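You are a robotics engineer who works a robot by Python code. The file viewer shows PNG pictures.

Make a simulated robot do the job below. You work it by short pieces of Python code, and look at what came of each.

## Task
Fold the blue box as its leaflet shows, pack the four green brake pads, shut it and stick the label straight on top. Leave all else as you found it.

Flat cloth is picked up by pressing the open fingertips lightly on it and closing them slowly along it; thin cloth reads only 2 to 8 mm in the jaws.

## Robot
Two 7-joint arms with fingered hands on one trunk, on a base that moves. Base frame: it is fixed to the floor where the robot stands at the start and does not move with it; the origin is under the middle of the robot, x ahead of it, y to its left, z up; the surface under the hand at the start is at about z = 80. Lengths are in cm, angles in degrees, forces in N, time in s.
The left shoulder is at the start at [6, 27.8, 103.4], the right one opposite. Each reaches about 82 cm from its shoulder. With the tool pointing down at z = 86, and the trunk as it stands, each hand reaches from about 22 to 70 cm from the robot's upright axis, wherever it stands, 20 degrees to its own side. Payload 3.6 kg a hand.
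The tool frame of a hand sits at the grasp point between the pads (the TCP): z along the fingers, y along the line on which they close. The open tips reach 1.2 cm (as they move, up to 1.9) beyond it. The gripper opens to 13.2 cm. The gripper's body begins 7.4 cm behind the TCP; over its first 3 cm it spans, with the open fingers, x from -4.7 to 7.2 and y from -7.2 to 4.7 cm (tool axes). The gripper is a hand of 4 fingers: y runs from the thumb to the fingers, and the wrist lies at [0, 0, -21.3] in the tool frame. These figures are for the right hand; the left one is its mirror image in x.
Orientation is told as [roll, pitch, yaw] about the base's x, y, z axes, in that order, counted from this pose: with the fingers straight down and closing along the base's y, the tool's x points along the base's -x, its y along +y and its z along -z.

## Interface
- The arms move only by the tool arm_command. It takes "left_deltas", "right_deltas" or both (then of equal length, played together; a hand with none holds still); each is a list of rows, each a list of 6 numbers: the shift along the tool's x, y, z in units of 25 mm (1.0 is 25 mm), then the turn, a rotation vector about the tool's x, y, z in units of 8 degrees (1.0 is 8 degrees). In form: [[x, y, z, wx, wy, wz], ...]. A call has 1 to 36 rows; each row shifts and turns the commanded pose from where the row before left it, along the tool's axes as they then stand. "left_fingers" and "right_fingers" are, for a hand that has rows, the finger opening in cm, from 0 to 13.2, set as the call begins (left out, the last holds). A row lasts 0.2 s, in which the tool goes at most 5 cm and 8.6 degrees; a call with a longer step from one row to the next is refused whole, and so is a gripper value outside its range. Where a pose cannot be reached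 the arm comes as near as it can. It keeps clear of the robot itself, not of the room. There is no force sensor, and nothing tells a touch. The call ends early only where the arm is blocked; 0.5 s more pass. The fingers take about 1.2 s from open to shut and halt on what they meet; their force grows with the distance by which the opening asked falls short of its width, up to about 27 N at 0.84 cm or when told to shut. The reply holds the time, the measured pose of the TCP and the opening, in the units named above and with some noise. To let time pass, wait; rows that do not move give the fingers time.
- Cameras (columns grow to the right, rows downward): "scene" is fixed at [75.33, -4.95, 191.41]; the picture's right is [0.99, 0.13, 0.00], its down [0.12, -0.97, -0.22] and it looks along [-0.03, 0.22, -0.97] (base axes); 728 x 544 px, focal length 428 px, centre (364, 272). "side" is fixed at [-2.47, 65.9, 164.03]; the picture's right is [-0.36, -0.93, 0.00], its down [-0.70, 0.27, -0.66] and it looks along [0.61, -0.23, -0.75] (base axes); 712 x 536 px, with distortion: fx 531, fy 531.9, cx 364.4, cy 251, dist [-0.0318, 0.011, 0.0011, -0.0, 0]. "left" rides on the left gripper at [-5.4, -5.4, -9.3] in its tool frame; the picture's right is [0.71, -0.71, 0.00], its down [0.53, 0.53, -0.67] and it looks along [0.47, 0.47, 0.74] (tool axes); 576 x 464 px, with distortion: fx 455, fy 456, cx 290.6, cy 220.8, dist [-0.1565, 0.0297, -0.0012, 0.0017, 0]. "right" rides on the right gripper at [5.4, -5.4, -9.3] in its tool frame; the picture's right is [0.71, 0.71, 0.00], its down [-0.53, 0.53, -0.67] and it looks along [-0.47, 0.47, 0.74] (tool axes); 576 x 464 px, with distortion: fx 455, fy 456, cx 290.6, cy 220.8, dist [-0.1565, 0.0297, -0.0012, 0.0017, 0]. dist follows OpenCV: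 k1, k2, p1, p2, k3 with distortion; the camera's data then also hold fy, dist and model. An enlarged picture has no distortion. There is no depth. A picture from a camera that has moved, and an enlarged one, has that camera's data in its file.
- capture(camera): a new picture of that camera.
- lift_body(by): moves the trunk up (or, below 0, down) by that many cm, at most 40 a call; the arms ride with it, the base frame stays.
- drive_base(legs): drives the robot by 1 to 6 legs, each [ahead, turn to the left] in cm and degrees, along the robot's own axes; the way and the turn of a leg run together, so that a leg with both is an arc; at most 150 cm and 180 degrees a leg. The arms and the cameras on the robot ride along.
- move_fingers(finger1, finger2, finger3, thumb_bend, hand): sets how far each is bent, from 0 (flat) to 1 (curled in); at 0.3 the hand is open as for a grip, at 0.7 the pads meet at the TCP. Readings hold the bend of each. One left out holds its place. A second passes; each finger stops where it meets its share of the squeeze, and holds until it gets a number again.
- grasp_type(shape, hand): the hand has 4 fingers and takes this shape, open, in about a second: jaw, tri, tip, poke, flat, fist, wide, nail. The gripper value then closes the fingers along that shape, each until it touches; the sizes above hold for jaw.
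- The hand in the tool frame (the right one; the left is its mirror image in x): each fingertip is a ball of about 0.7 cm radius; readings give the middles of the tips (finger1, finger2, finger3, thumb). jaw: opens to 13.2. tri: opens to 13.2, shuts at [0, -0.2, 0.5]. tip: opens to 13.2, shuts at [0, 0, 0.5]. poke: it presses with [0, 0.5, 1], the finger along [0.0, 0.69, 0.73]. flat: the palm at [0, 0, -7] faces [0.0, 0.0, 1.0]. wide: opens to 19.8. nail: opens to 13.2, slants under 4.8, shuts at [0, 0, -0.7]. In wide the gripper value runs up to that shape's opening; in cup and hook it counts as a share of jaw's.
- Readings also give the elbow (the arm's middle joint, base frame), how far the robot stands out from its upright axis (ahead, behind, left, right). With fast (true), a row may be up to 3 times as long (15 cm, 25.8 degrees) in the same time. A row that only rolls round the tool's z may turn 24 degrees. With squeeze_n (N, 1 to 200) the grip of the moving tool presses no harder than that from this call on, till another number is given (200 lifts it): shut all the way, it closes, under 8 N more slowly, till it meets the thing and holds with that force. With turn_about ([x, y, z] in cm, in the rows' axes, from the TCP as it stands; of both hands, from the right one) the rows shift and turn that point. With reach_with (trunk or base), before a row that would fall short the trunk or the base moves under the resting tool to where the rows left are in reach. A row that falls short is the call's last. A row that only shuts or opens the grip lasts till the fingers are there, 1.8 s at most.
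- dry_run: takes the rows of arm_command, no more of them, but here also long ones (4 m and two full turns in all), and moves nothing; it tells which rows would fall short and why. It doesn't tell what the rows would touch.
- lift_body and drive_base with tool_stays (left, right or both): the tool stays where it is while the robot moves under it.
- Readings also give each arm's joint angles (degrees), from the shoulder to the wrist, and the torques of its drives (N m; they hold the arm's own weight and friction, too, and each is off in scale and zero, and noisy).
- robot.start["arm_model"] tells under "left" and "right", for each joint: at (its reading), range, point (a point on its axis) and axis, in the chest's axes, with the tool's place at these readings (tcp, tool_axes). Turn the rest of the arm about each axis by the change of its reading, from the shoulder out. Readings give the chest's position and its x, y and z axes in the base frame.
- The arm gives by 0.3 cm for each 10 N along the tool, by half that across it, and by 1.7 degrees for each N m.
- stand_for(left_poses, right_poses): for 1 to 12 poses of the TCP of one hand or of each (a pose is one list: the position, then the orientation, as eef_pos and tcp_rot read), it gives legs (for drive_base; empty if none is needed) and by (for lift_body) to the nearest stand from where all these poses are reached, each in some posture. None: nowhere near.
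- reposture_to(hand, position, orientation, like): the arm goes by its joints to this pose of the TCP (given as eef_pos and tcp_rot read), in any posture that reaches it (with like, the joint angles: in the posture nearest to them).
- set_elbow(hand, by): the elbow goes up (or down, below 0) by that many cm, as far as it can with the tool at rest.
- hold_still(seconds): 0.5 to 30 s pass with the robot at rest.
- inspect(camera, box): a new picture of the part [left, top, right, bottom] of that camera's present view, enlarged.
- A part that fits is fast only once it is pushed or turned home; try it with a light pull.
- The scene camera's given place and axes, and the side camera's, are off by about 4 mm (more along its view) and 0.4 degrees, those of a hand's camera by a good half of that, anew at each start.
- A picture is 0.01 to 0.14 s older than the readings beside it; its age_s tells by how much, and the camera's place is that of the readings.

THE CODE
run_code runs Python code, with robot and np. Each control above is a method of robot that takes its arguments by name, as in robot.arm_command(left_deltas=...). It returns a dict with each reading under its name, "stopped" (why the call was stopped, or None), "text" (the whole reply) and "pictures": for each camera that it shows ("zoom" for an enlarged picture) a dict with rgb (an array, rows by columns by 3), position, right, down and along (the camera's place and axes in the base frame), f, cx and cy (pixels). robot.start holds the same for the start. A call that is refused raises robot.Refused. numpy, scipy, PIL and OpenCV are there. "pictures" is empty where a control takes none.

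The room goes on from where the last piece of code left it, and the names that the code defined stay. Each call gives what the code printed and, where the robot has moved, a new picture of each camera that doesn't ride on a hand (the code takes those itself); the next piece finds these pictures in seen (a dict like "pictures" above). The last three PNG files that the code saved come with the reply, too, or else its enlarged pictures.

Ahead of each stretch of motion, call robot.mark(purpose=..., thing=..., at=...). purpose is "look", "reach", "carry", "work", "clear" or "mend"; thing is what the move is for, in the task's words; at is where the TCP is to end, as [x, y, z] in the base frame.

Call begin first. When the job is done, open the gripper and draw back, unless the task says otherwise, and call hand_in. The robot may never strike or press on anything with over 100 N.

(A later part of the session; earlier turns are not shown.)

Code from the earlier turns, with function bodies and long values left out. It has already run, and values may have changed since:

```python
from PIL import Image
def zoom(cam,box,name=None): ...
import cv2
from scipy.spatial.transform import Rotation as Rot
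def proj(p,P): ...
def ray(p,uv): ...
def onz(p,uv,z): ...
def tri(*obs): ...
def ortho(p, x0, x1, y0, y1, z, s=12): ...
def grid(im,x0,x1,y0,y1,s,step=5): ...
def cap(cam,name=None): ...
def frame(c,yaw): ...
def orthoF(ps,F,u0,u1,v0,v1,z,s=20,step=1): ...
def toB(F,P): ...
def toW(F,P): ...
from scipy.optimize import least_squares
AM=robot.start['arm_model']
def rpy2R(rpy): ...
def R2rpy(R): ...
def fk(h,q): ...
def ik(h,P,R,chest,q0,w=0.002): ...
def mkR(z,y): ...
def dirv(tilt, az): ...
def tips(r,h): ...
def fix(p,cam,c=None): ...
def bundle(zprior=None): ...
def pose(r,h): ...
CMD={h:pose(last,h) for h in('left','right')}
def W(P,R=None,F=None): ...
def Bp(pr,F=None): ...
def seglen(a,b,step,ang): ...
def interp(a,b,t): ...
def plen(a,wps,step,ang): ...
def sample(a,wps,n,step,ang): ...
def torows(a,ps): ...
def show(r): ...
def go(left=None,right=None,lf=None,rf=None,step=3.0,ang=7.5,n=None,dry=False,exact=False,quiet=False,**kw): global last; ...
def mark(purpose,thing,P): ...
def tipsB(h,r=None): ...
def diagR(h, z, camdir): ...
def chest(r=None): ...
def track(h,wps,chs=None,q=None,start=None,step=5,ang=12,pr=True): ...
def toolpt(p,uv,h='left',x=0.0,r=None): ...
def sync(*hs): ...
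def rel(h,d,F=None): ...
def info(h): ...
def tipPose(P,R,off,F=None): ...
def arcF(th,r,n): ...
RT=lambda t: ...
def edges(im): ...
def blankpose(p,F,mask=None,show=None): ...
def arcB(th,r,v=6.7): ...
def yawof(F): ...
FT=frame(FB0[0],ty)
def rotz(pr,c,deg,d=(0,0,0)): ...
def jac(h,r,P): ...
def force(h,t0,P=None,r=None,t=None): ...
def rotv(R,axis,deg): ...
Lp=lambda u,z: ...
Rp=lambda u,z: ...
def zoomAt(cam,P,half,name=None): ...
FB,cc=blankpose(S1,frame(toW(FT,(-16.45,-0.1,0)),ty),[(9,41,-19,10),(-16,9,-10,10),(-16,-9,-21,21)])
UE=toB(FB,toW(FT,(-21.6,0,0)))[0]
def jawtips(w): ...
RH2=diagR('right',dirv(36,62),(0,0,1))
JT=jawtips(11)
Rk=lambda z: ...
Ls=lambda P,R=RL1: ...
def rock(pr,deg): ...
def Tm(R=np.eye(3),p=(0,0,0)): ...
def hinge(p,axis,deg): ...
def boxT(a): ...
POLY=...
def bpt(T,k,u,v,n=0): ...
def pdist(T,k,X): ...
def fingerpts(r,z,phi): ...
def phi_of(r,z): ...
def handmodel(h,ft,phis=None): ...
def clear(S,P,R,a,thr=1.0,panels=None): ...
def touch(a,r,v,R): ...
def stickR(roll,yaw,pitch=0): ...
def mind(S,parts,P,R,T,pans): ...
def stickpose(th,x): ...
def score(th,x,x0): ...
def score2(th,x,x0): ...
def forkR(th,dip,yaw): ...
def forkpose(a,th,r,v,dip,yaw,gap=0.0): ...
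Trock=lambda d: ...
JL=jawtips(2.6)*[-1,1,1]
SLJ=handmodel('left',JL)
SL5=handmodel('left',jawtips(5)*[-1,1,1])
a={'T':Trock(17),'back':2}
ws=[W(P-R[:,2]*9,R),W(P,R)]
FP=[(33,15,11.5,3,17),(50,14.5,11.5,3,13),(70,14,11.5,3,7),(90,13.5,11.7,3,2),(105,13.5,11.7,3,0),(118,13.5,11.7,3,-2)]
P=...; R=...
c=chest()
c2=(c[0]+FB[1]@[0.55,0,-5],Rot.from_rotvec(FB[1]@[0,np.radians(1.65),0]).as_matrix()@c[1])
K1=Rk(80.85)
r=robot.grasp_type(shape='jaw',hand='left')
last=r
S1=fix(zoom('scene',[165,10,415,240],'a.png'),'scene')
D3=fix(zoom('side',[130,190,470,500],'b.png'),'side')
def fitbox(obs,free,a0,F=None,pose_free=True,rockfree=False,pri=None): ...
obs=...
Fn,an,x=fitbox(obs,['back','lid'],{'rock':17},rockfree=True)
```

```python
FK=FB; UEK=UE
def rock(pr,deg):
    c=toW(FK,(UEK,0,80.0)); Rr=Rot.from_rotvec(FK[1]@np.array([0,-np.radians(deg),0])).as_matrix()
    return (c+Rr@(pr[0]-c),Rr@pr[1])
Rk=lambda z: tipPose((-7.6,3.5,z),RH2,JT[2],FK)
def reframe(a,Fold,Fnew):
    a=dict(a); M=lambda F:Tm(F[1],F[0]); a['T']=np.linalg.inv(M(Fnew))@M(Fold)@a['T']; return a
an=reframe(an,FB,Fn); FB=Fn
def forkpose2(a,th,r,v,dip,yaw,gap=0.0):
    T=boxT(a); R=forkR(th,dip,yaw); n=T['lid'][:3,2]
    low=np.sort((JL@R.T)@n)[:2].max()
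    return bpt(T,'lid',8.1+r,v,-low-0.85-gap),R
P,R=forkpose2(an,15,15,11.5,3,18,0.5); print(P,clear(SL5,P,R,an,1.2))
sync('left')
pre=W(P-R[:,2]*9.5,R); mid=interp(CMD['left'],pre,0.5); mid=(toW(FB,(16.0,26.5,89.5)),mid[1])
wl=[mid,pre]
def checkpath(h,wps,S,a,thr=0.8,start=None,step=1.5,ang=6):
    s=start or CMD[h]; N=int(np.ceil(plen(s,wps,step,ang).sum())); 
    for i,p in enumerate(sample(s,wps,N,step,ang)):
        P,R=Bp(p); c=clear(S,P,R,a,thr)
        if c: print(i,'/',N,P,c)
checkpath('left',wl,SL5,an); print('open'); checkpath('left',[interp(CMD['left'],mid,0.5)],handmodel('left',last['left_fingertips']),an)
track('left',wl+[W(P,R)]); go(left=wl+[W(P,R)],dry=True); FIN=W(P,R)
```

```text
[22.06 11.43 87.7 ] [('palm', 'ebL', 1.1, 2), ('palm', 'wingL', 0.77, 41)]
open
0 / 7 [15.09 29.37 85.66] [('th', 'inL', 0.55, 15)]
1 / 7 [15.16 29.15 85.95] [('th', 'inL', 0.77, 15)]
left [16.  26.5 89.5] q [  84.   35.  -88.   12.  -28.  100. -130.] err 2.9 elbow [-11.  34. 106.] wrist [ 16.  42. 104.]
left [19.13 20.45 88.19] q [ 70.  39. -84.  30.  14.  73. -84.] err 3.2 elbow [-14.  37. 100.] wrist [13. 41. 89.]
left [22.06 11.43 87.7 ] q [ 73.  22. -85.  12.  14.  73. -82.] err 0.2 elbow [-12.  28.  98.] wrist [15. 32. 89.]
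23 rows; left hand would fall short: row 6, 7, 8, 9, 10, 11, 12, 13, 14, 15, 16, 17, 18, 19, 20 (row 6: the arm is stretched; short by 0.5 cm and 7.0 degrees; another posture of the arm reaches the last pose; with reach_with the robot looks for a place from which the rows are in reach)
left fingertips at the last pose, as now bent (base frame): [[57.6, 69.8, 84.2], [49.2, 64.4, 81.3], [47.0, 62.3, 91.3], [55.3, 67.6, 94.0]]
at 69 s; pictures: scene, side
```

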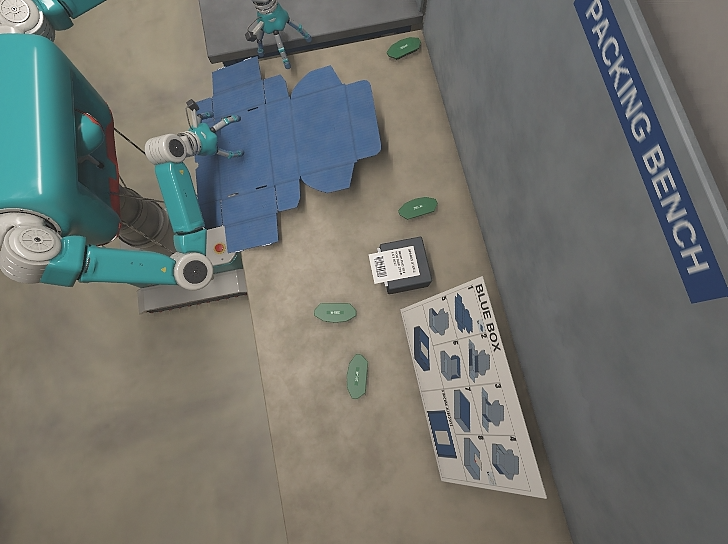

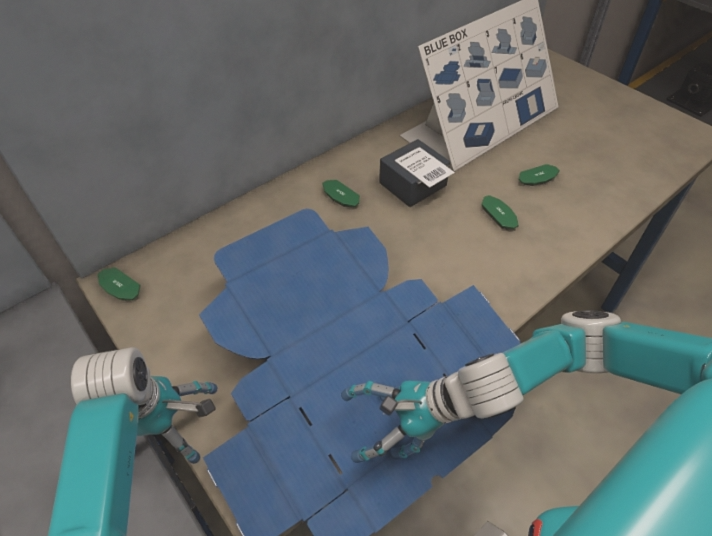

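```python
def withz(R,z):
    z=np.array(z,float);z/=np.linalg.norm(z); ax=np.cross(R[:,2],z); s=np.linalg.norm(ax)
    return R if s<1e-8 else Rot.from_rotvec(ax/s*np.arctan2(s,R[:,2]@z)).as_matrix()@R
P,R=forkpose2(an,15,14.3,11.7,5,20,0.5); print(P,clear(SL5,P,R,an,1.2))
pre=W(P-R[:,2]*9,R); mid=Bp(interp(CMD['left'],pre,0.5)); mid=W((17,23.5,88.5),withz(mid[1],dirv(48,-52)))
wl=[mid,pre]; FIN=W(P,R)
checkpath('left',wl+[FIN],SL5,an); print('open'); checkpath('left',[interp(CMD['left'],mid,0.5)],handmodel('left',last['left_fingertips']),an)
track('left',wl+[FIN]); go(left=wl+[FIN],dry=True);
```

```text
[21.39 11.63 87.51] [('f1', 'wingL', 1.13, 2), ('palm', 'ebL', 0.53, 2)]
28 / 34 [18.9  18.46 88.14] [('f1', 'wingL', 0.76, 15)]
29 / 34 [19.4  17.1  88.02] [('f1', 'wingL', 0.39, 15), ('f2', 'wingL', 0.76, 15)]
30 / 34 [19.9  15.73 87.89] [('f1', 'wingL', 0.6, 14)]
32 / 34 [20.89 13.   87.63] [('palm', 'ebL', 0.73, 3)]
33 / 34 [21.39 11.63 87.51] [('palm', 'ebL', 0.53, 2)]
open
0 / 7 [15.16 29.16 85.58] [('th', 'inL', 0.55, 14)]
1 / 7 [15.3  28.72 85.81] [('th', 'inL', 0.75, 15)]
left [17.  23.5 88.5] q [ 62.  58. -52.  78. -76.  49. -88.] err 0.0 elbow [-20.  46. 103.] wrist [  7.  36. 103.]
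left [18.32 20.06 88.29] q [ 55.  38. -36.  44. -35.  66. -67.] err 0.0 elbow [-17.  39.  95.] wrist [11. 40. 90.]
left [21.39 11.63 87.51] q [ 62.  27. -38.  33. -37.  62. -70.] err 0.0 elbow [-14.  33.  96.] wrist [14. 32. 89.]
25 rows; every row is in reach
left fingertips at the last pose, as now bent (base frame): [[56.8, 70.1, 84.2], [48.6, 64.6, 81.1], [46.4, 62.1, 91.0], [54.6, 67.5, 93.8]]
at 69 s; pictures: scene, side
```

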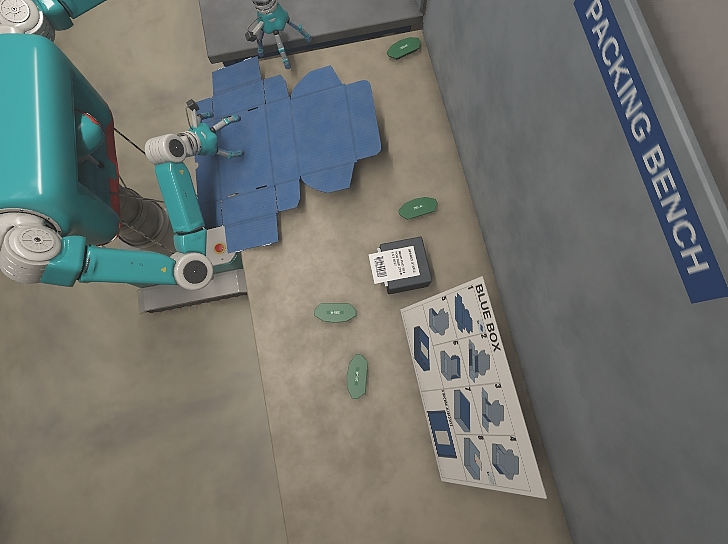

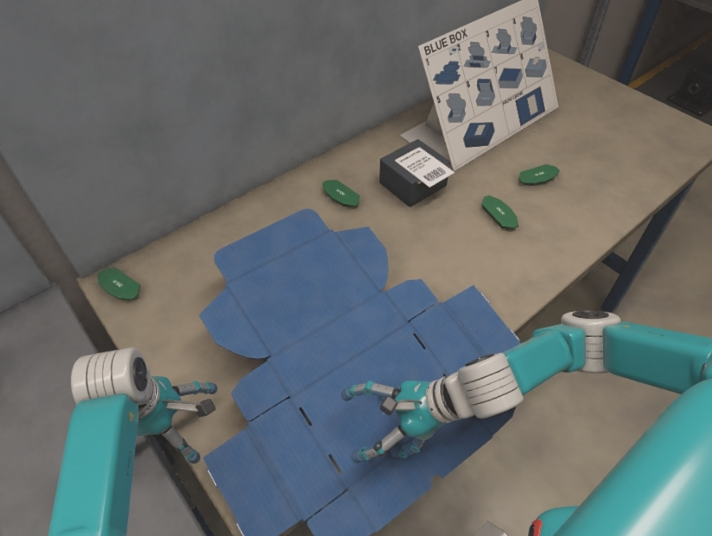

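```python
pre=(pre[0]-[0,0,0.55],pre[1])
mark('reach','blue box back wall',FIN[0])
go(left=[mid,pre],lf=5.0,step=2.5); info('left')
pl=cap('left','a.png')
def overlay(p,a,name=None,F=None,col=(255,255,0)):
    F=F or FB; im=np.ascontiguousarray(p['rgb'].copy()); T=boxT(a)
    for k,pl_ in POLY.items():
        pts=np.array([bpt(T,k,u,v,0.1) for u,v in pl_]); 
        for A,B in zip(pts,np.roll(pts,-1,0)):
            Q=toW(F,np.linspace(A,B,12)); d=(Q-p['position'])@p['along']; lat=np.linalg.norm(Q-p['position'],axis=1)
            uv=proj(p,Q)
            for i in range(11):
                if d[i]>0.7*lat[i] and d[i+1]>0.7*lat[i+1]: cv2.line(im,tuple(np.round(uv[i]).astype(int).tolist()),tuple(np.round(uv[i+1]).astype(int).tolist()),col,1)
    if name: Image.fromarray(im).save(name)
    return im
overlay(fix(pl,'left'),an,'a.png');
```

```text
left B [18.33 20.1  87.74] err [ 0.01  0.05 -0.  ] ang 0.2 w 4.99 q [54, 38, -36, 44, -35, 66, -68]
right B [-4.19  4.29 84.9 ] err [-0.11 -0.07  0.35] ang 0.8 w 11.02 q [48, 17, -53, 120, 25, -83, 152]
left tips [[21.2, 20.76, 86.23], [17.1, 19.33, 84.96], [15.89, 18.58, 89.18], [19.98, 19.92, 90.49]] tool [[-3.27, -0.04, 0.48], [0.0, 3.09, 0.54], [3.18, -0.02, 0.48], [-0.03, -3.17, 0.5]] tq [13.4, 7.24, 6.05, 3.08, 0.55, 0.06, 0.05]
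at 73 s; pictures: scene, side, a.png
```

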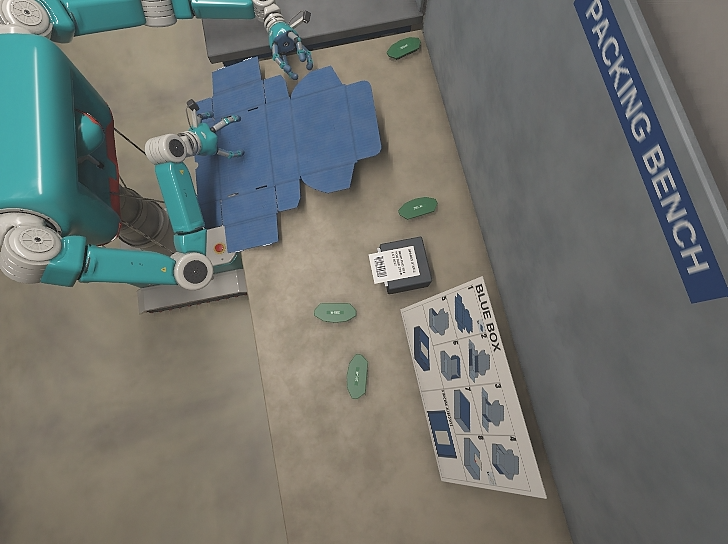

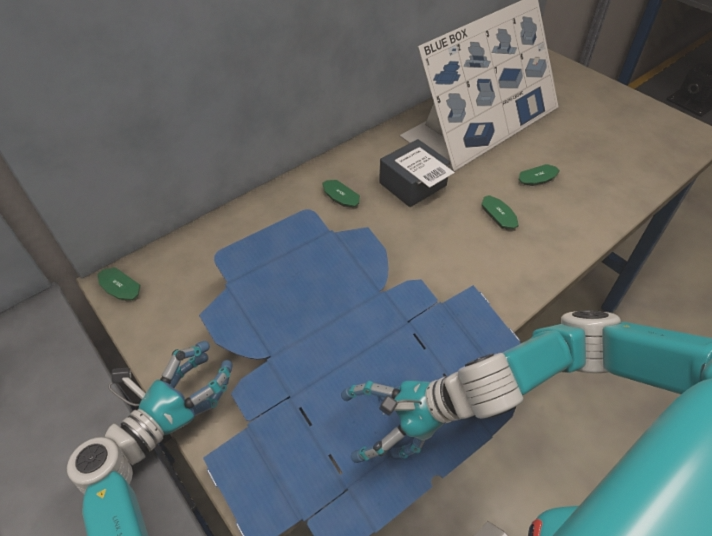

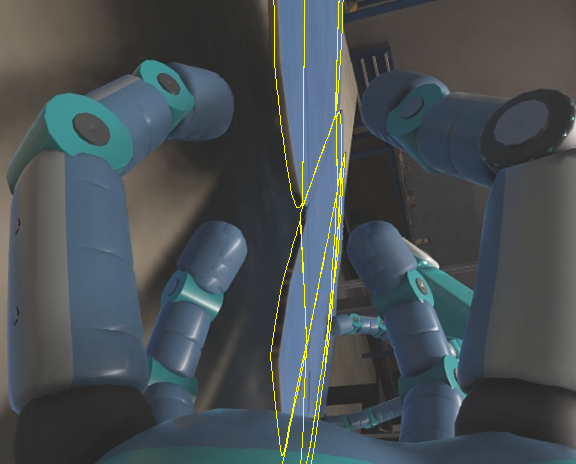

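```python
go(left=[(FIN[0]-[0,0,0.3],FIN[1])],step=2.5)
FP=[(33,14.5,11.7,5,19),(50,14.2,11.7,4,14),(70,13.8,11.7,3,8),(90,13.5,11.7,3,3),(105,13.5,11.7,3,0),(118,13.5,11.7,3,-2)]
FW={}
for th,r,v,dip,yaw in FP:
    P,R=forkpose({'back':th},th,r,v,dip,yaw); FW[th]=W(P,R)
mark('work','blue box back wall',FW[118][0])
KH=rock(Rk(80.4),-3.5)
go(left=[FW[33]],right=[rock(K1,10),rock(Rk(80.7),3),KH],lf=2.6,step=0.6,ang=3); info('left'); info('right')
T0R2=np.array([10.29,0.26,3.37,5.22,-0.02,0.41,-0.1])
print(force('right',T0R2,tips(last,'right')[1]), force('left',np.array([13.4,7.24,6.05,3.08,0.55,0.06,0.05])))
S1=fix(zoom('scene',[165,0,415,230],'a.png'),'scene')
D3=fix(zoom('side',[130,170,470,490],'b.png'),'side')
```

```text
left B [21.32 11.51 87.25] err [-0.07 -0.12  0.04] ang 0.2 w 5.0 q [61, 27, -38, 34, -38, 62, -70]
right B [-4.2  4.3 84.9] err [-0.12 -0.07  0.35] ang 0.7 w 11.02 q [48, 17, -53, 120, 25, -83, 152]
left B [19.8  11.61 88.45] err [-0.16 -0.09 -0.04] ang 0.5 w 3.13 q [58, 30, -36, 45, -41, 59, -83]
right B [-2.6   4.32 84.13] err [ 0.03 -0.14  0.95] ang 1.9 w 10.91 q [52, 14, -44, 107, 45, -88, 148]
left tips [[20.54, 12.09, 88.24], [19.54, 11.88, 87.5], [18.83, 11.51, 88.58], [19.82, 11.88, 89.25]] tool [[-0.88, 0.09, -0.2], [0.0, 0.99, -0.26], [0.96, 0.04, -0.23], [0.02, -0.78, -0.31]] tq [16.34, 7.49, 9.02, 4.73, 1.07, -0.53, -0.06]
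right tips [[2.97, 6.0, 85.92], [-0.14, -0.29, 81.31], [-7.99, 3.02, 81.4], [-4.88, 9.66, 86.24]] tool [[6.05, 0.05, 0.6], [0.05, 5.92, 0.49], [-6.17, 0.09, 0.41], [0.01, -6.16, 0.51]] tq [3.62, 0.72, -2.06, 0.93, 0.93, -0.37, 0.3]
[  1.08   3.3  -19.01] [ 3.53 -1.49  3.45]
at 77 s; pictures: scene, side, a.png, b.png
```

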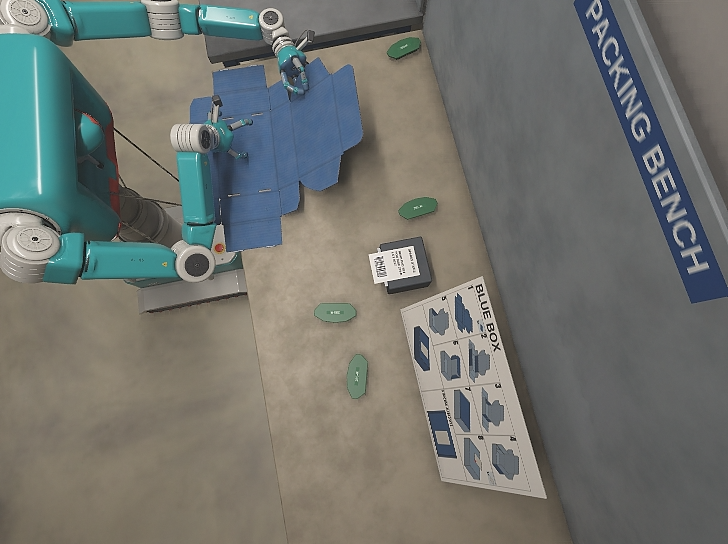

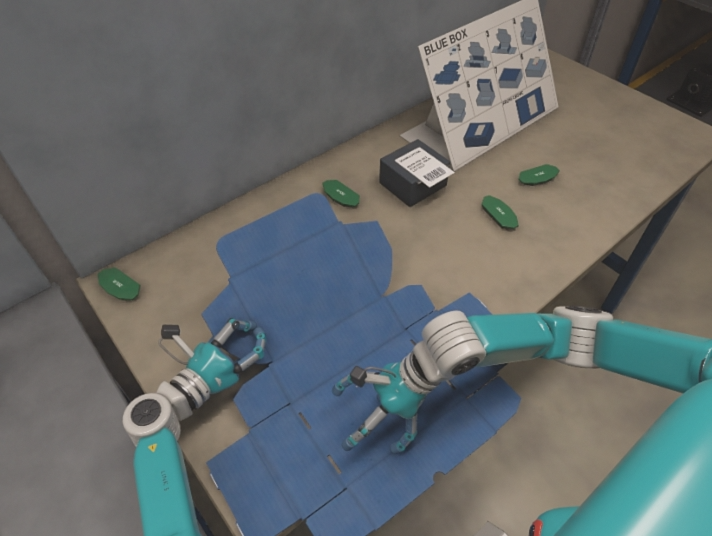

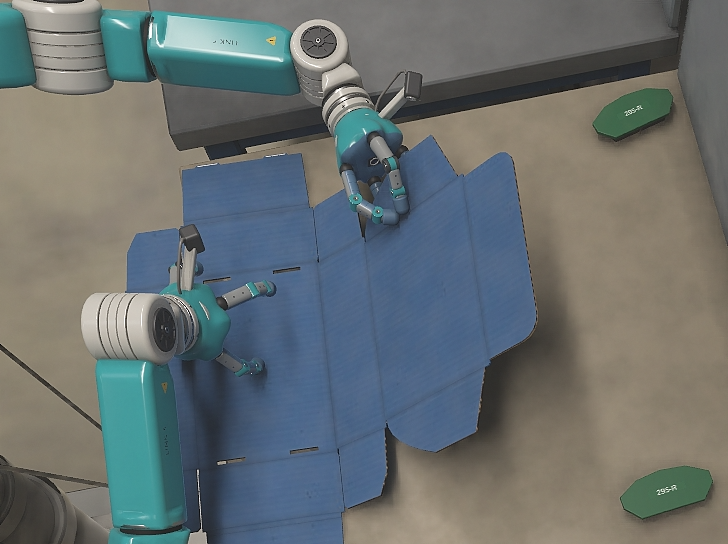

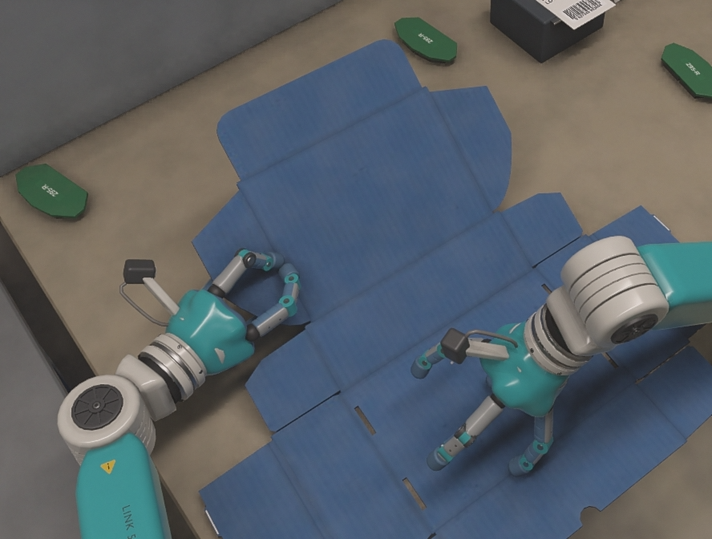

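```python
obs=[(S1,'wingL',28.35,17.9,(431,135)),(D3,'wingL',28.35,17.9,(192,241)),(S1,'wingR',28.35,-17.9,(476,431)),(D3,'wingR',28.35,-17.9,(486,86)),
(D3,'ebL',13.8,19.8,(246,387)),(S1,'inL',7.48,27.8,(301,154)),(D3,'inL',7.48,27.8,(199,491)),(S1,'base',4.28,11.87,(286,270)),(D3,'base',4.28,11.87,(364,420)),
(S1,'base',4.28,-11.87,(304,450)),(D3,'base',-4.28,11.87,(414,492)),(S1,'base',-4.28,-11.87,(231,461)),(S1,'inL',-7.48,27.8,(181,170)),(D3,'inR',7.48,-27.8,(640,206)),
(S1,'lid',31.4,11.43,(464,175)),(D3,'lid',31.4,11.43,(237,184)),(S1,'back',15.62,-12.2,(386,428)),(D3,'back',15.62,-12.2,(502,212)),(S1,'ebR',13.8,-19.8,(381,496)),(D3,'ebR',13.8,-19.8,(560,193))]
Fn,an,x=fitbox(obs,['back','lid','wingL'],{'back':30,'rock':0},rockfree=True)
print(last['left_bend'])
```

```text
pose [ 0.04 -0.01 -0.22] rock 1.3 {'back': np.float64(31.3), 'lid': np.float64(4.6), 'wingL': np.float64(7.4)} res [0.01 0.12 0.19 0.13 0.22 0.05 0.1  0.08 0.15 0.11 0.17 0.05 0.19 0.04 0.09 0.01 0.15 0.36 0.15 0.03]
[0.72, 0.72, 0.72, 0.63]
at 77 s; pictures: none, as the robot has not moved
```

```python
FB=Fn
JL=jawtips(4.0)*[-1,1,1]; SLJ=handmodel('left',JL); SR=handmodel('right',last['right_fingertips'])
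def tiltabout(pr,A,B,deg):
    ax=(B-A)/np.linalg.norm(B-A); Rr=Rot.from_rotvec(ax*np.radians(deg)).as_matrix(); return (A+Rr@(pr[0]-A),Rr@pr[1])
tw=tips(last,'right')
for d in(0,10,18):
    Pr,Rr=Bp(tiltabout(pose(last,'right'),tw[2],tw[1],d))
    for th in(105,112,118): print(d,th,[c for c in clear(SR,Pr,Rr,{'back':th,'lid':5},0.5) if c[1] not in('base','front')])
FW={}
for th,r,v,dip,yaw in [(36,14.3,11.7,5,19),(50,14.2,11.7,4,14),(70,13.8,11.7,3,8),(90,13.5,11.7,3,3),(100,13.5,11.7,3,1),(112,13.5,11.7,3,0),(118,13.5,11.7,3,-1)]:
    a={'back':th,'lid':4.5,'wingL':3}; P,R=forkpose2(a,th+3,r,v,dip,yaw); FW[th]=W(P,R); print(th,P,[c for c in clear(SLJ,P,R,a,0.4) if c[2]<-0.15 or c[0] not in('f1','f2')])
track('left',list(FW.values()));
```

```text
0 105 []
0 112 [('wrist', 'lid', -0.52, 0), ('wrist', 'tuck', -1.42, 0), ('cam', 'lid', -0.51, 0)]
0 118 [('f1', 'lid', -0.31, 6), ('palm', 'lid', -1.02, 50), ('palm', 'tuck', -1.01, 50), ('wrist', 'lid', -2.25, 0), ('wrist', 'tuck', -4.18, 0), ('wrist', 'wingR', 0.44, 0), ('cam', 'lid', -1.44, 0)]
10 105 []
10 112 [('cam', 'lid', 0.22, 0)]
10 118 [('f1', 'lid', -0.16, 6), ('wrist', 'lid', -1.37, 0), ('wrist', 'tuck', -2.08, 0), ('wrist', 'wingR', -0.74, 0), ('cam', 'lid', -2.0, 0), ('cam', 'tuck', 0.07, 0)]
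18 105 []
18 112 []
18 118 [('f1', 'lid', 0.1, 6), ('wrist', 'lid', -0.04, 0), ('wrist', 'tuck', -0.12, 0), ('wrist', 'wingR', 0.15, 0), ('cam', 'lid', -1.28, 0), ('cam', 'tuck', -0.33, 0)]
36 [18.66 11.7  89.75] [('f1', 'wingL', -0.17, 3)]
50 [15.92 11.7  91.97] []
70 [11.34 11.7  93.53] []
90 [ 6.62 11.7  93.53] []
100 [ 4.33 11.7  93.08] []
112 [ 1.73 11.7  92.01] []
118 [ 0.53 11.7  91.29] []
left [18.66 11.7  89.75] q [ 56.  33. -36.  52. -42.  57. -85.] err 0.0 elbow [-17.  37.  94.] wrist [12. 32. 92.]
left [15.92 11.7  91.97] q [ 54.  35. -34.  59. -43.  60. -94.] err 0.0 elbow [-18.  38.  94.] wrist [11. 32. 93.]
left [11.34 11.7  93.53] q [  49.   38.  -30.   69.  -45.   63. -108.] err 0.0 elbow [-20.  40.  93.] wrist [ 8. 33. 95.]
left [ 6.62 11.7  93.53] q [  43.   39.  -26.   79.  -47.   66. -125.] err 0.0 elbow [-22.  41.  91.] wrist [ 6. 33. 95.]
left [ 4.33 11.7  93.08] q [  40.   39.  -24.   83.  -49.   68. -133.] err 0.0 elbow [-23.  42.  90.] wrist [ 4. 33. 94.]
left [ 1.73 11.7  92.01] q [  35.   39.  -22.   88.  -51.   68. -144.] err 0.0 elbow [-25.  42.  88.] wrist [ 2. 33. 93.]
left [ 0.53 11.7  91.29] q [  33.   39.  -21.   90.  -52.   69. -150.] err 0.0 elbow [-26.  42.  88.] wrist [ 1. 33. 92.]
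at 77 s; pictures: none, as the robot has not moved
```

```python
def fw(th,r,v,dip,yaw,lid=4.5):
    a={'back':th,'lid':lid,'wingL':3}; P,R=forkpose2(a,th+3,r,v,dip,yaw); return W(P,R)
wl=[fw(36,14.3,11.7,5,19),fw(50,14.2,11.7,4,14),fw(62,14,11.8,5,10),fw(75,13.8,11.9,7,7),fw(88,13.6,12.1,10,3),fw(100,13.5,12.2,12,1),fw(112,13.5,12.2,12,0)]
KH2=tiltabout(CMD['right'],tw[2],tw[1],14)
track('left',wl); track('right',[KH2]); print(toB(FB,last['left_elbow']),toB(FB,last['right_elbow']))
Pr,Rr=Bp(tiltabout(pose(last,'right'),tw[2],tw[1],14)); print(clear(SR,Pr,Rr,{'back':112,'lid':5},0.6))
go(left=wl[:5],right=[KH2],lf=4.0,step=1.6,ang=6); info('left'); info('right'); print(toB(FB,last['left_elbow']),toB(FB,last['right_elbow']))
print(force('right',T0R2,tips(last,'right')[1]))
S1=fix(zoom('scene',[155,0,405,230],'a.png'),'scene')
D3=fix(zoom('side',[130,170,470,490],'b.png'),'side')
```

```text
left [18.66 11.7  89.75] q [ 56.  33. -36.  52. -42.  57. -85.] err 0.0 elbow [-17.  37.  94.] wrist [12. 32. 92.]
left [15.92 11.7  91.97] q [ 54.  35. -34.  59. -43.  60. -94.] err 0.0 elbow [-18.  38.  94.] wrist [11. 32. 93.]
left [13.25 11.8  93.13] q [  52.   38.  -32.   65.  -45.   62. -101.] err 0.0 elbow [-19.  40.  94.] wrist [10. 33. 95.]
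left [10.19 11.9  93.75] q [  49.   41.  -31.   74.  -48.   63. -109.] err 0.0 elbow [-20.  41.  93.] wrist [ 8. 33. 96.]
left [ 7.1  12.1  93.68] q [  47.   43.  -29.   80.  -50.   66. -119.] err 0.0 elbow [-21.  42.  93.] wrist [ 6. 33. 97.]
left [ 4.34 12.2  93.08] q [  44.   44.  -28.   86.  -53.   67. -128.] err 0.0 elbow [-23.  44.  93.] wrist [ 4. 33. 97.]
left [ 1.74 12.2  92.02] q [  39.   44.  -25.   91.  -55.   67. -139.] err 0.0 elbow [-24.  44.  91.] wrist [ 2. 33. 96.]
right [-2.89  3.96 83.95] q [ 41.  17. -42. 113.  42. -73. 143.] err 0.0 elbow [-18. -35.  85.] wrist [ -8. -11.  98.]
[-15.84  35.49  94.03] [-13.93 -31.6   88.48]
[('f2', 'base', 0.3, 15), ('f2', 'table', 0.56, 0), ('f3', 'base', 0.47, 15), ('f3', 'front', 0.47, 15), ('cam', 'lid', 0.58, 0)]
left B [ 7.08 11.96 93.7 ] err [-0.02 -0.14  0.02] ang 0.3 w 3.76 q [47, 44, -30, 81, -49, 65, -119]
right B [-2.94  3.69 84.88] err [-0.05 -0.26  0.93] ang 1.8 w 10.9 q [43, 18, -42, 115, 41, -75, 146]
left tips [[8.0, 12.06, 94.64], [7.95, 12.32, 92.88], [6.06, 12.29, 92.75], [6.22, 12.13, 94.52]] tool [[-1.3, 0.03, -0.21], [0.01, 1.23, -0.17], [1.42, -0.03, -0.22], [0.03, -1.15, -0.35]] tq [11.45, 6.84, 6.34, 3.81, 0.45, 0.33, 0.12]
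right tips [[2.41, 4.89, 87.51], [-0.06, -0.33, 81.22], [-8.04, 3.07, 81.44], [-5.48, 8.44, 87.92]] tool [[6.05, 0.05, 0.6], [0.05, 6.13, 0.5], [-6.17, 0.09, 0.41], [0.01, -6.16, 0.51]] tq [3.96, 2.11, -1.86, -0.85, 0.57, -0.56, 0.26]
[-20.78  42.91  93.28] [-16.53 -35.41  85.32]
[  5.89   7.9  -21.  ]
at 79 s; pictures: scene, side, a.png, b.png
```

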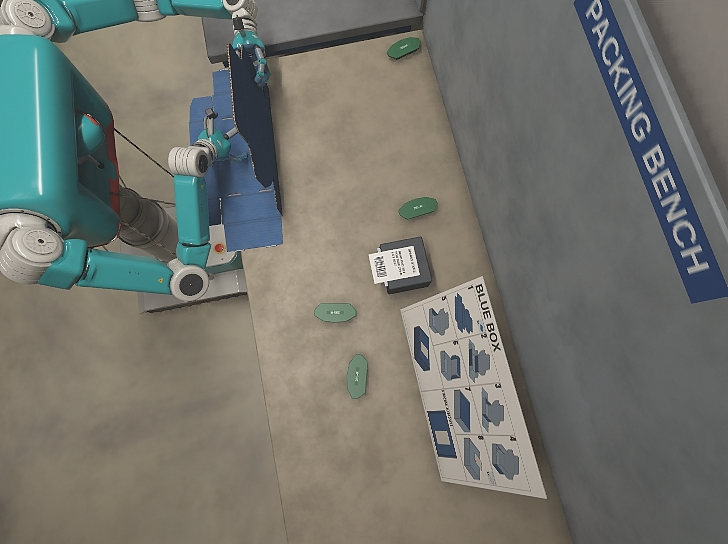

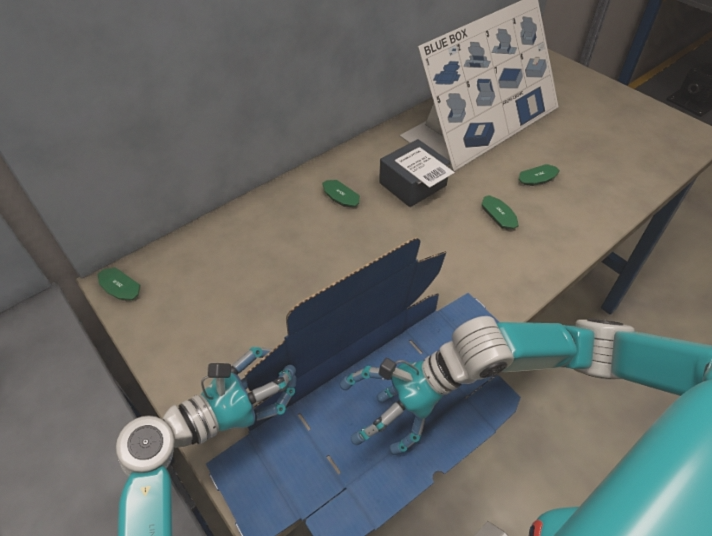

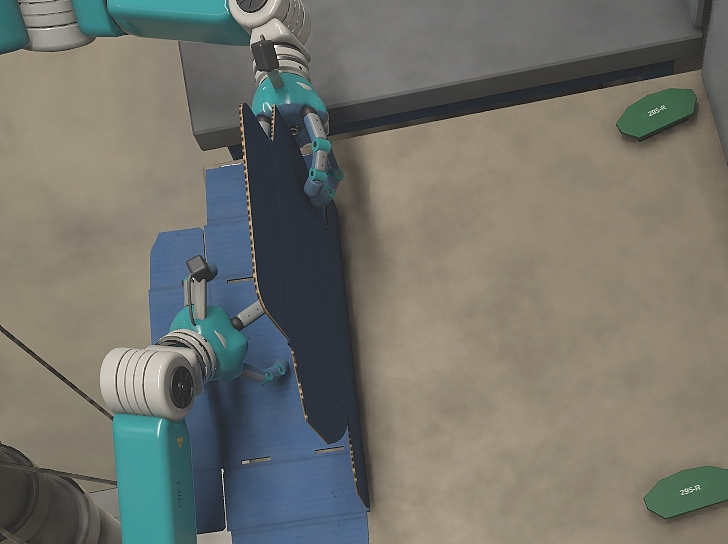

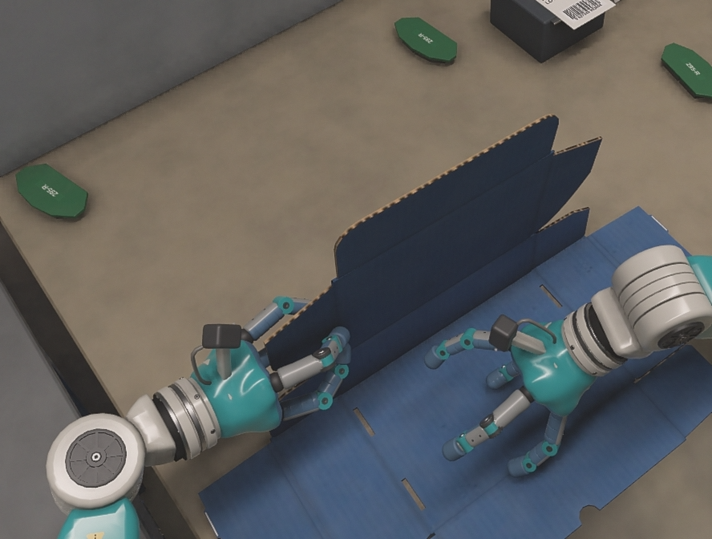

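```python
go(left=wl[5:],step=1.5,ang=6); info('left')
D3=fix(zoom('side',[130,170,470,490],'a.png'),'side'); S1=fix(zoom('scene',[155,0,405,230]),'scene')
overlay(S1,{'back':112,'lid':4.5},'b.png');
```

```text
left B [ 1.67 12.21 92.19] err [-0.07  0.01  0.17] ang 0.2 w 3.77 q [39, 46, -26, 93, -54, 66, -139]
right B [-2.94  3.7  84.9 ] err [-0.06 -0.25  0.95] ang 1.8 w 10.95 q [43, 18, -42, 115, 41, -75, 146]
left tips [[2.14, 12.17, 93.42], [2.95, 12.45, 91.74], [1.17, 12.7, 90.94], [0.58, 12.48, 92.61]] tool [[-1.3, 0.03, -0.21], [0.03, 1.37, -0.13], [1.42, -0.03, -0.22], [0.03, -1.15, -0.35]] tq [9.95, 6.62, 6.29, 3.17, 0.59, 0.25, 0.12]
at 81 s; pictures: scene, side, a.png, b.png
```

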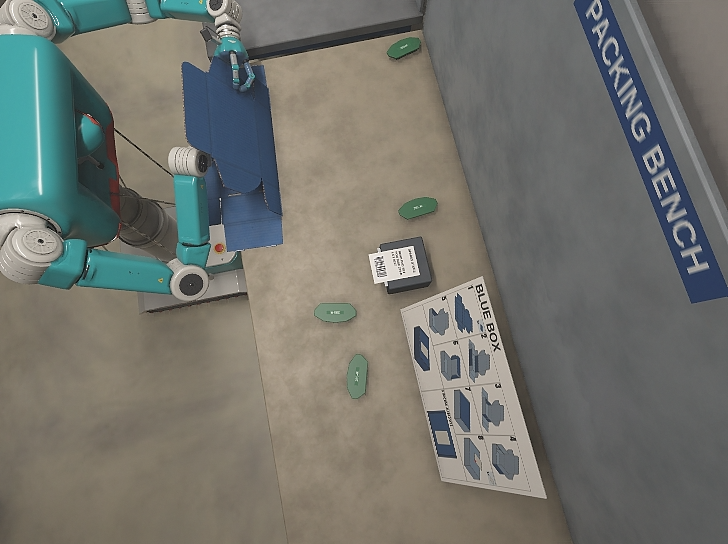

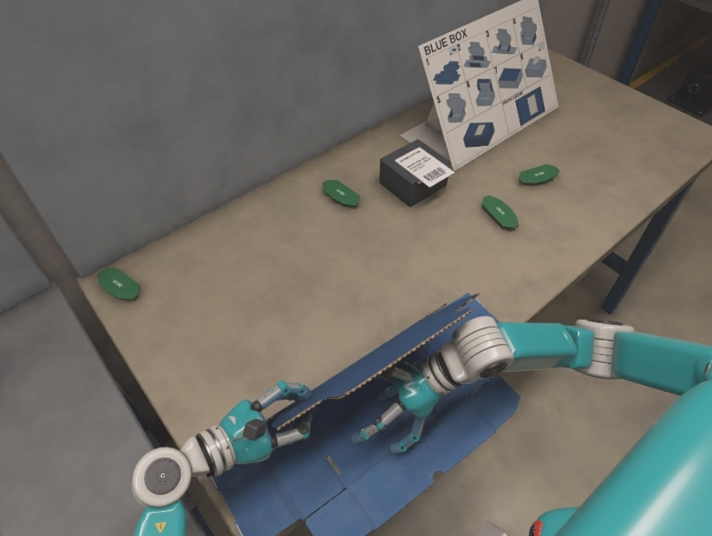

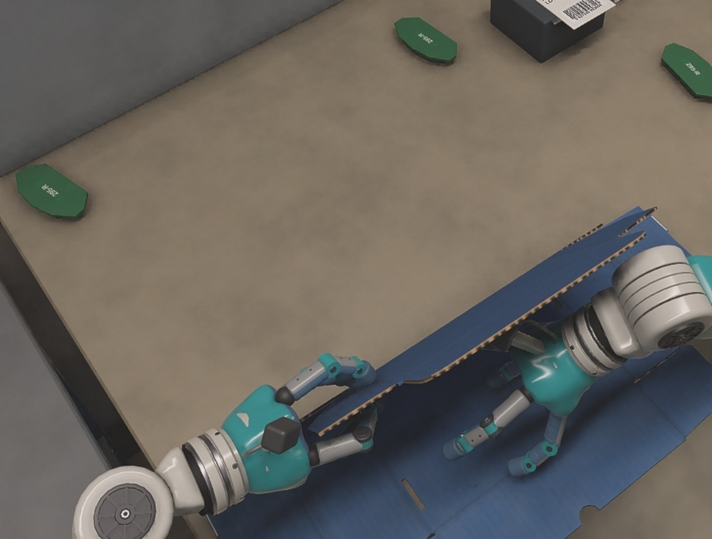

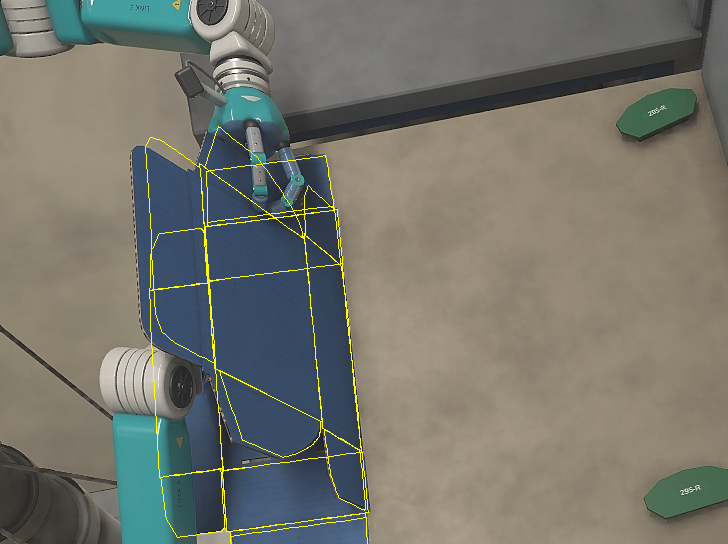

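```python
def forkc(th,r=13.5,v=12.2,dip=12,yaw=0):
    T=boxT({'back':th}); return W(bpt(T,'lid',8.1+r,v,0),forkR(th,dip,yaw))
go(left=[forkc(104),forkc(90)],lf=8.5,step=1.5,ang=6); info('left')
D3=fix(zoom('side',[130,170,470,490],'a.png'),'side'); S1=fix(zoom('scene',[155,0,405,230]),'scene')
overlay(S1,{'back':90,'lid':0},'b.png'); pl=cap('left','c.png')
```

```text
left B [ 8.22 12.14 93.66] err [ 0.12 -0.06  0.03] ang 0.5 w 8.52 q [52, 42, -31, 74, -49, 71, -120]
right B [-2.95  3.73 84.92] err [-0.06 -0.23  0.97] ang 1.8 w 10.97 q [43, 18, -42, 115, 41, -75, 146]
left tips [[11.59, 10.98, 96.88], [11.77, 12.35, 90.08], [4.84, 12.36, 90.17], [4.7, 10.99, 96.93]] tool [[-4.78, 0.01, 0.47], [0.02, 5.02, 0.5], [4.84, 0.04, 0.5], [0.04, -4.92, 0.48]] tq [12.45, 6.27, 6.69, 3.22, 0.5, 0.08, 0.01]
at 83 s; pictures: scene, side, a.png, b.png, c.png
```

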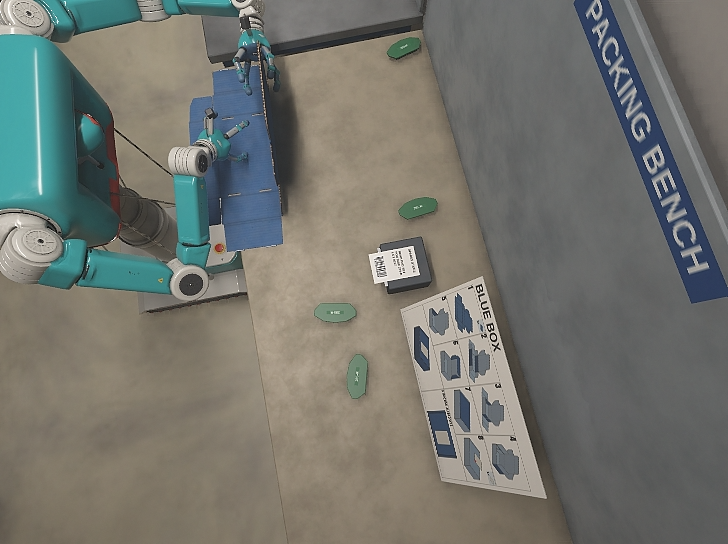

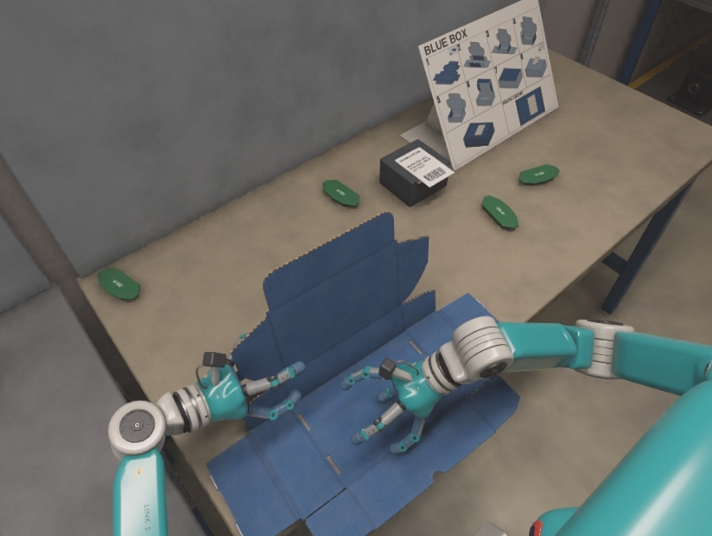

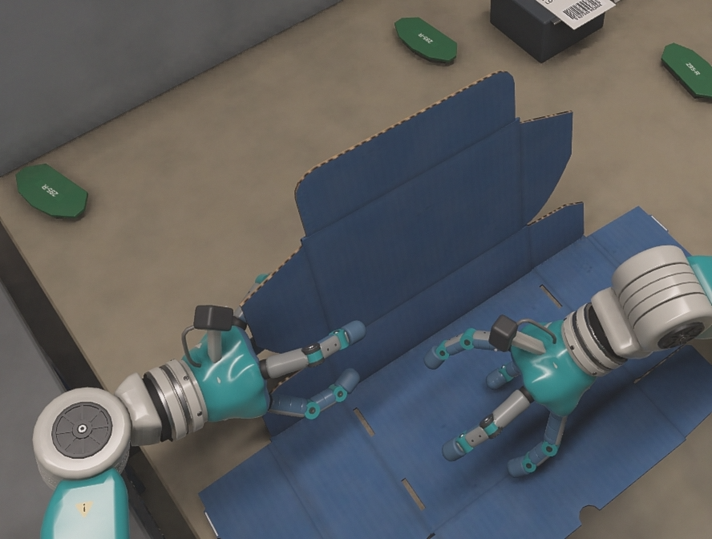

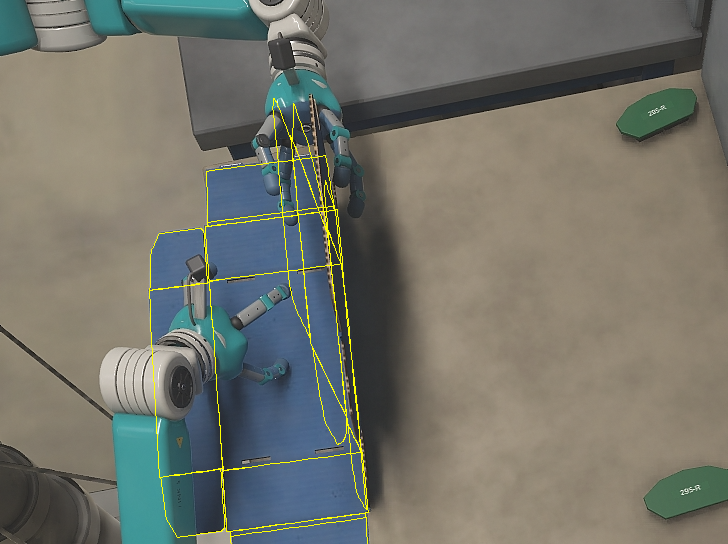

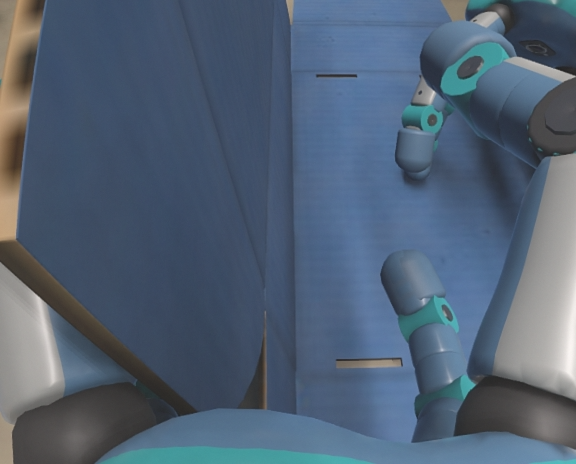

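```python
plf=fix(pl,'left')
obs=[(D3,'wingR',28.35,-17.9,(572,111)),(D3,'ebR',13.8,-19.8,(583,202)),(D3,'lid',31.4,-11.43,(520,120)),(D3,'lid',31.4,11.43,(302,240)),(D3,'back',15.62,-12.2,(530,224)),(D3,'wingL',28.35,17.9,(240,305)),
(D3,'base',4.28,11.87,(364,421)),(D3,'base',-4.28,11.87,(414,493)),(D3,'inL',7.48,27.8,(199,492)),(D3,'inR',7.48,-27.8,(640,207)),(D3,'base',4.28,-11.87,(552,296)),(S1,'inL',-7.48,27.8,(206,170)),(S1,'base',-4.28,-11.87,(256,460))]
Fn,an,x=fitbox(obs,['back','lid','wingL','wingR'],{'back':85})
SL=handmodel('left',last['left_fingertips']); print(clear(SL,*Bp(pose(last,'left')),an,0.7))
```

```text
pose [0.09 0.06 0.01] rock -0.0 {'back': np.float64(80.0), 'lid': np.float64(4.4), 'wingL': np.float64(1.9), 'wingR': np.float64(-1.8)} res [0.05 0.09 0.13 0.08 0.19 0.15 0.06 0.08 0.07 0.13 0.07 0.11 0.1 ]
[('f1', 'lid', 0.3, 14), ('f1', 'wingL', -0.05, 1), ('palm', 'wingL', 0.62, 9)]
at 83 s; pictures: none, as the robot has not moved
```

```python
def holdpose(h,u,v,tilt,az,w,camdir=(0,0,1),z=81.05):
    R=diagR(h,dirv(tilt,az),camdir); J=jawtips(w)*([1,1,1] if h=='right' else [-1,1,1]); Wd=J@R.T; i=np.argsort(Wd[:,2])[:2]
    return np.array([u,v,z])-Wd[i].mean(0),R,J,np.array([u,v,z])+Wd[i]-Wd[i].mean(0)
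aa=[{'back':128,'lid':8},{'back':115,'lid':8}]
res=[]
for w in(3,6,11):
  S=handmodel('right',jawtips(w))
  for u in(-3,-2,-1):
    for v in(-10,-6,0):
      for tilt in(45,52,60):
        for az in(25,40,55,70,85):
            P,R,J,C=holdpose('right',u,v,tilt,az,w)
            if C[:,0].min()<-8 : continue
            c=min(mind(S,list(S),P,R,boxT(a),['back','lid','tuck','wingR','ebR']) for a in aa)
            s=np.vstack([x[:-3] for k,x in S.items() if k in('f1','f2','f3','th')]); low=((s[:,:3]@R.T+P)[:,2]-s[:,3]).min()-80.25
            res.append((round(c,1),w,u,v,tilt,az,round(low,1),C[:,0].round(1).tolist()))
res.sort(reverse=True)
for r_ in [r for r in res if r[6]>0.1][:25]: print(r_)
```

```text
(np.float64(-0.5), 3, -1, -6, 52, 40, np.float64(0.3), [-0.0, -2.0])
(np.float64(-0.5), 3, -1, -10, 52, 40, np.float64(0.3), [-0.0, -2.0])
(np.float64(-0.6), 3, -2, -6, 52, 55, np.float64(0.3), [-0.7, -3.3])
(np.float64(-0.6), 3, -2, -10, 52, 55, np.float64(0.3), [-0.7, -3.3])
(np.float64(-0.6), 3, -3, 0, 52, 40, np.float64(0.3), [-2.0, -4.0])
(np.float64(-0.6), 3, -3, -6, 52, 40, np.float64(0.3), [-2.0, -4.0])
(np.float64(-0.6), 3, -3, -6, 45, 40, np.float64(0.5), [-2.0, -4.0])
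(np.float64(-0.6), 3, -3, -10, 52, 40, np.float64(0.3), [-2.0, -4.0])
(np.float64(-0.6), 3, -3, -10, 45, 40, np.float64(0.5), [-2.0, -4.0])
(np.float64(-0.7), 6, -2, 0, 60, 40, np.float64(0.4), [-0.3, -3.7])
(np.float64(-0.7), 6, -2, 0, 52, 25, np.float64(0.5), [-0.9, -3.1])
(np.float64(-0.7), 6, -2, -6, 60, 40, np.float64(0.4), [-0.3, -3.7])
(np.float64(-0.7), 6, -2, -6, 52, 25, np.float64(0.5), [-0.9, -3.1])
(np.float64(-0.7), 6, -2, -10, 60, 40, np.float64(0.4), [-0.3, -3.7])
(np.float64(-0.7), 6, -2, -10, 52, 25, np.float64(0.5), [-0.9, -3.1])
(np.float64(-0.8), 11, -2, 0, 60, 25, np.float64(0.7), [-0.2, -3.8])
(np.float64(-0.8), 11, -2, -6, 60, 25, np.float64(0.7), [-0.2, -3.8])
(np.float64(-0.8), 11, -2, -10, 60, 25, np.float64(0.7), [-0.2, -3.8])
(np.float64(-0.8), 11, -3, -10, 60, 40, np.float64(0.7), [-0.2, -5.8])
(np.float64(-0.8), 6, -1, 0, 60, 25, np.float64(0.4), [0.1, -2.1])
(np.float64(-0.8), 6, -1, -6, 60, 25, np.float64(0.4), [0.1, -2.1])
(np.float64(-0.8), 6, -1, -10, 60, 25, np.float64(0.4), [0.1, -2.1])
(np.float64(-0.8), 6, -2, 0, 60, 25, np.float64(0.4), [-0.9, -3.1])
(np.float64(-0.8), 6, -2, -6, 60, 25, np.float64(0.4), [-0.9, -3.1])
(np.float64(-0.8), 6, -2, -10, 60, 25, np.float64(0.4), [-0.9, -3.1])
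at 83 s; pictures: none, as the robot has not moved
```

```python
res=[]
for w in(3,6,9):
  S=handmodel('right',jawtips(w))
  for u in(-2,-1,0):
    for v in(-8,0):
      for tilt in(38,45,52,60):
        for az in(25,40,55,70):
            cd=(-np.sin(np.radians(az)),np.cos(np.radians(az)),0)
            P,R,J,C=holdpose('right',u,v,tilt,az,w,cd)
            if C[:,0].min()<-5 : continue
            c=min(mind(S,list(S),P,R,boxT(a),['back','lid','tuck','wingR','ebR']) for a in aa)
            s=np.vstack([x[:-3] for k,x in S.items() if k in('f1','f2','f3','th')]); low=((s[:,:3]@R.T+P)[:,2]-s[:,3]).min()-80.25
            res.append((float(round(c,1)),w,u,v,tilt,az,float(round(low,1)),C[:,0].round(1).tolist()))
res.sort(reverse=True)
for r_ in [r for r in res if r[6]>0.1 and r[3]==0][:25]: print(r_)
```

```text
(1.1, 3, -2, 0, 52, 25, 0.3, [-2.7, -1.3])
(0.4, 3, -1, 0, 52, 25, 0.3, [-1.7, -0.3])
(0.0, 6, -2, 0, 60, 25, 0.4, [-3.1, -0.9])
(-0.3, 3, 0, 0, 52, 25, 0.3, [-0.7, 0.7])
(-0.4, 3, -2, 0, 52, 40, 0.3, [-3.0, -1.0])
(-0.6, 6, -2, 0, 60, 40, 0.4, [-3.7, -0.3])
(-0.7, 9, -1, 0, 60, 25, 0.6, [-2.5, 0.5])
(-0.7, 9, -2, 0, 60, 40, 0.6, [-4.4, 0.4])
(-0.7, 6, -1, 0, 60, 25, 0.4, [-2.1, 0.1])
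(-0.7, 6, -2, 0, 52, 25, 0.5, [-3.1, -0.9])
(-0.8, 9, -1, 0, 60, 40, 0.6, [-3.4, 1.4])
(-0.9, 9, 0, 0, 60, 25, 0.6, [-1.5, 1.5])
(-0.9, 9, -2, 0, 60, 25, 0.6, [-3.5, -0.5])
(-0.9, 9, -2, 0, 52, 25, 0.8, [-3.5, -0.5])
(-0.9, 6, 0, 0, 60, 40, 0.4, [-1.7, 1.7])
(-0.9, 6, 0, 0, 60, 25, 0.4, [-1.1, 1.1])
(-0.9, 6, -1, 0, 60, 40, 0.4, [-2.7, 0.7])
(-0.9, 6, -1, 0, 52, 25, 0.5, [-2.1, 0.1])
(-0.9, 6, -2, 0, 60, 55, 0.4, [-4.1, 0.1])
(-1.1, 3, -1, 0, 52, 40, 0.3, [-2.0, -0.0])
(-1.2, 6, 0, 0, 52, 25, 0.5, [-1.1, 1.1])
(-1.2, 6, -1, 0, 60, 55, 0.4, [-3.1, 1.1])
(-1.4, 6, -2, 0, 52, 40, 0.5, [-3.7, -0.3])
(-1.4, 3, -2, 0, 45, 25, 0.5, [-2.7, -1.3])
(-1.5, 9, 0, 0, 60, 40, 0.6, [-2.4, 2.4])
at 83 s; pictures: none, as the robot has not moved
```

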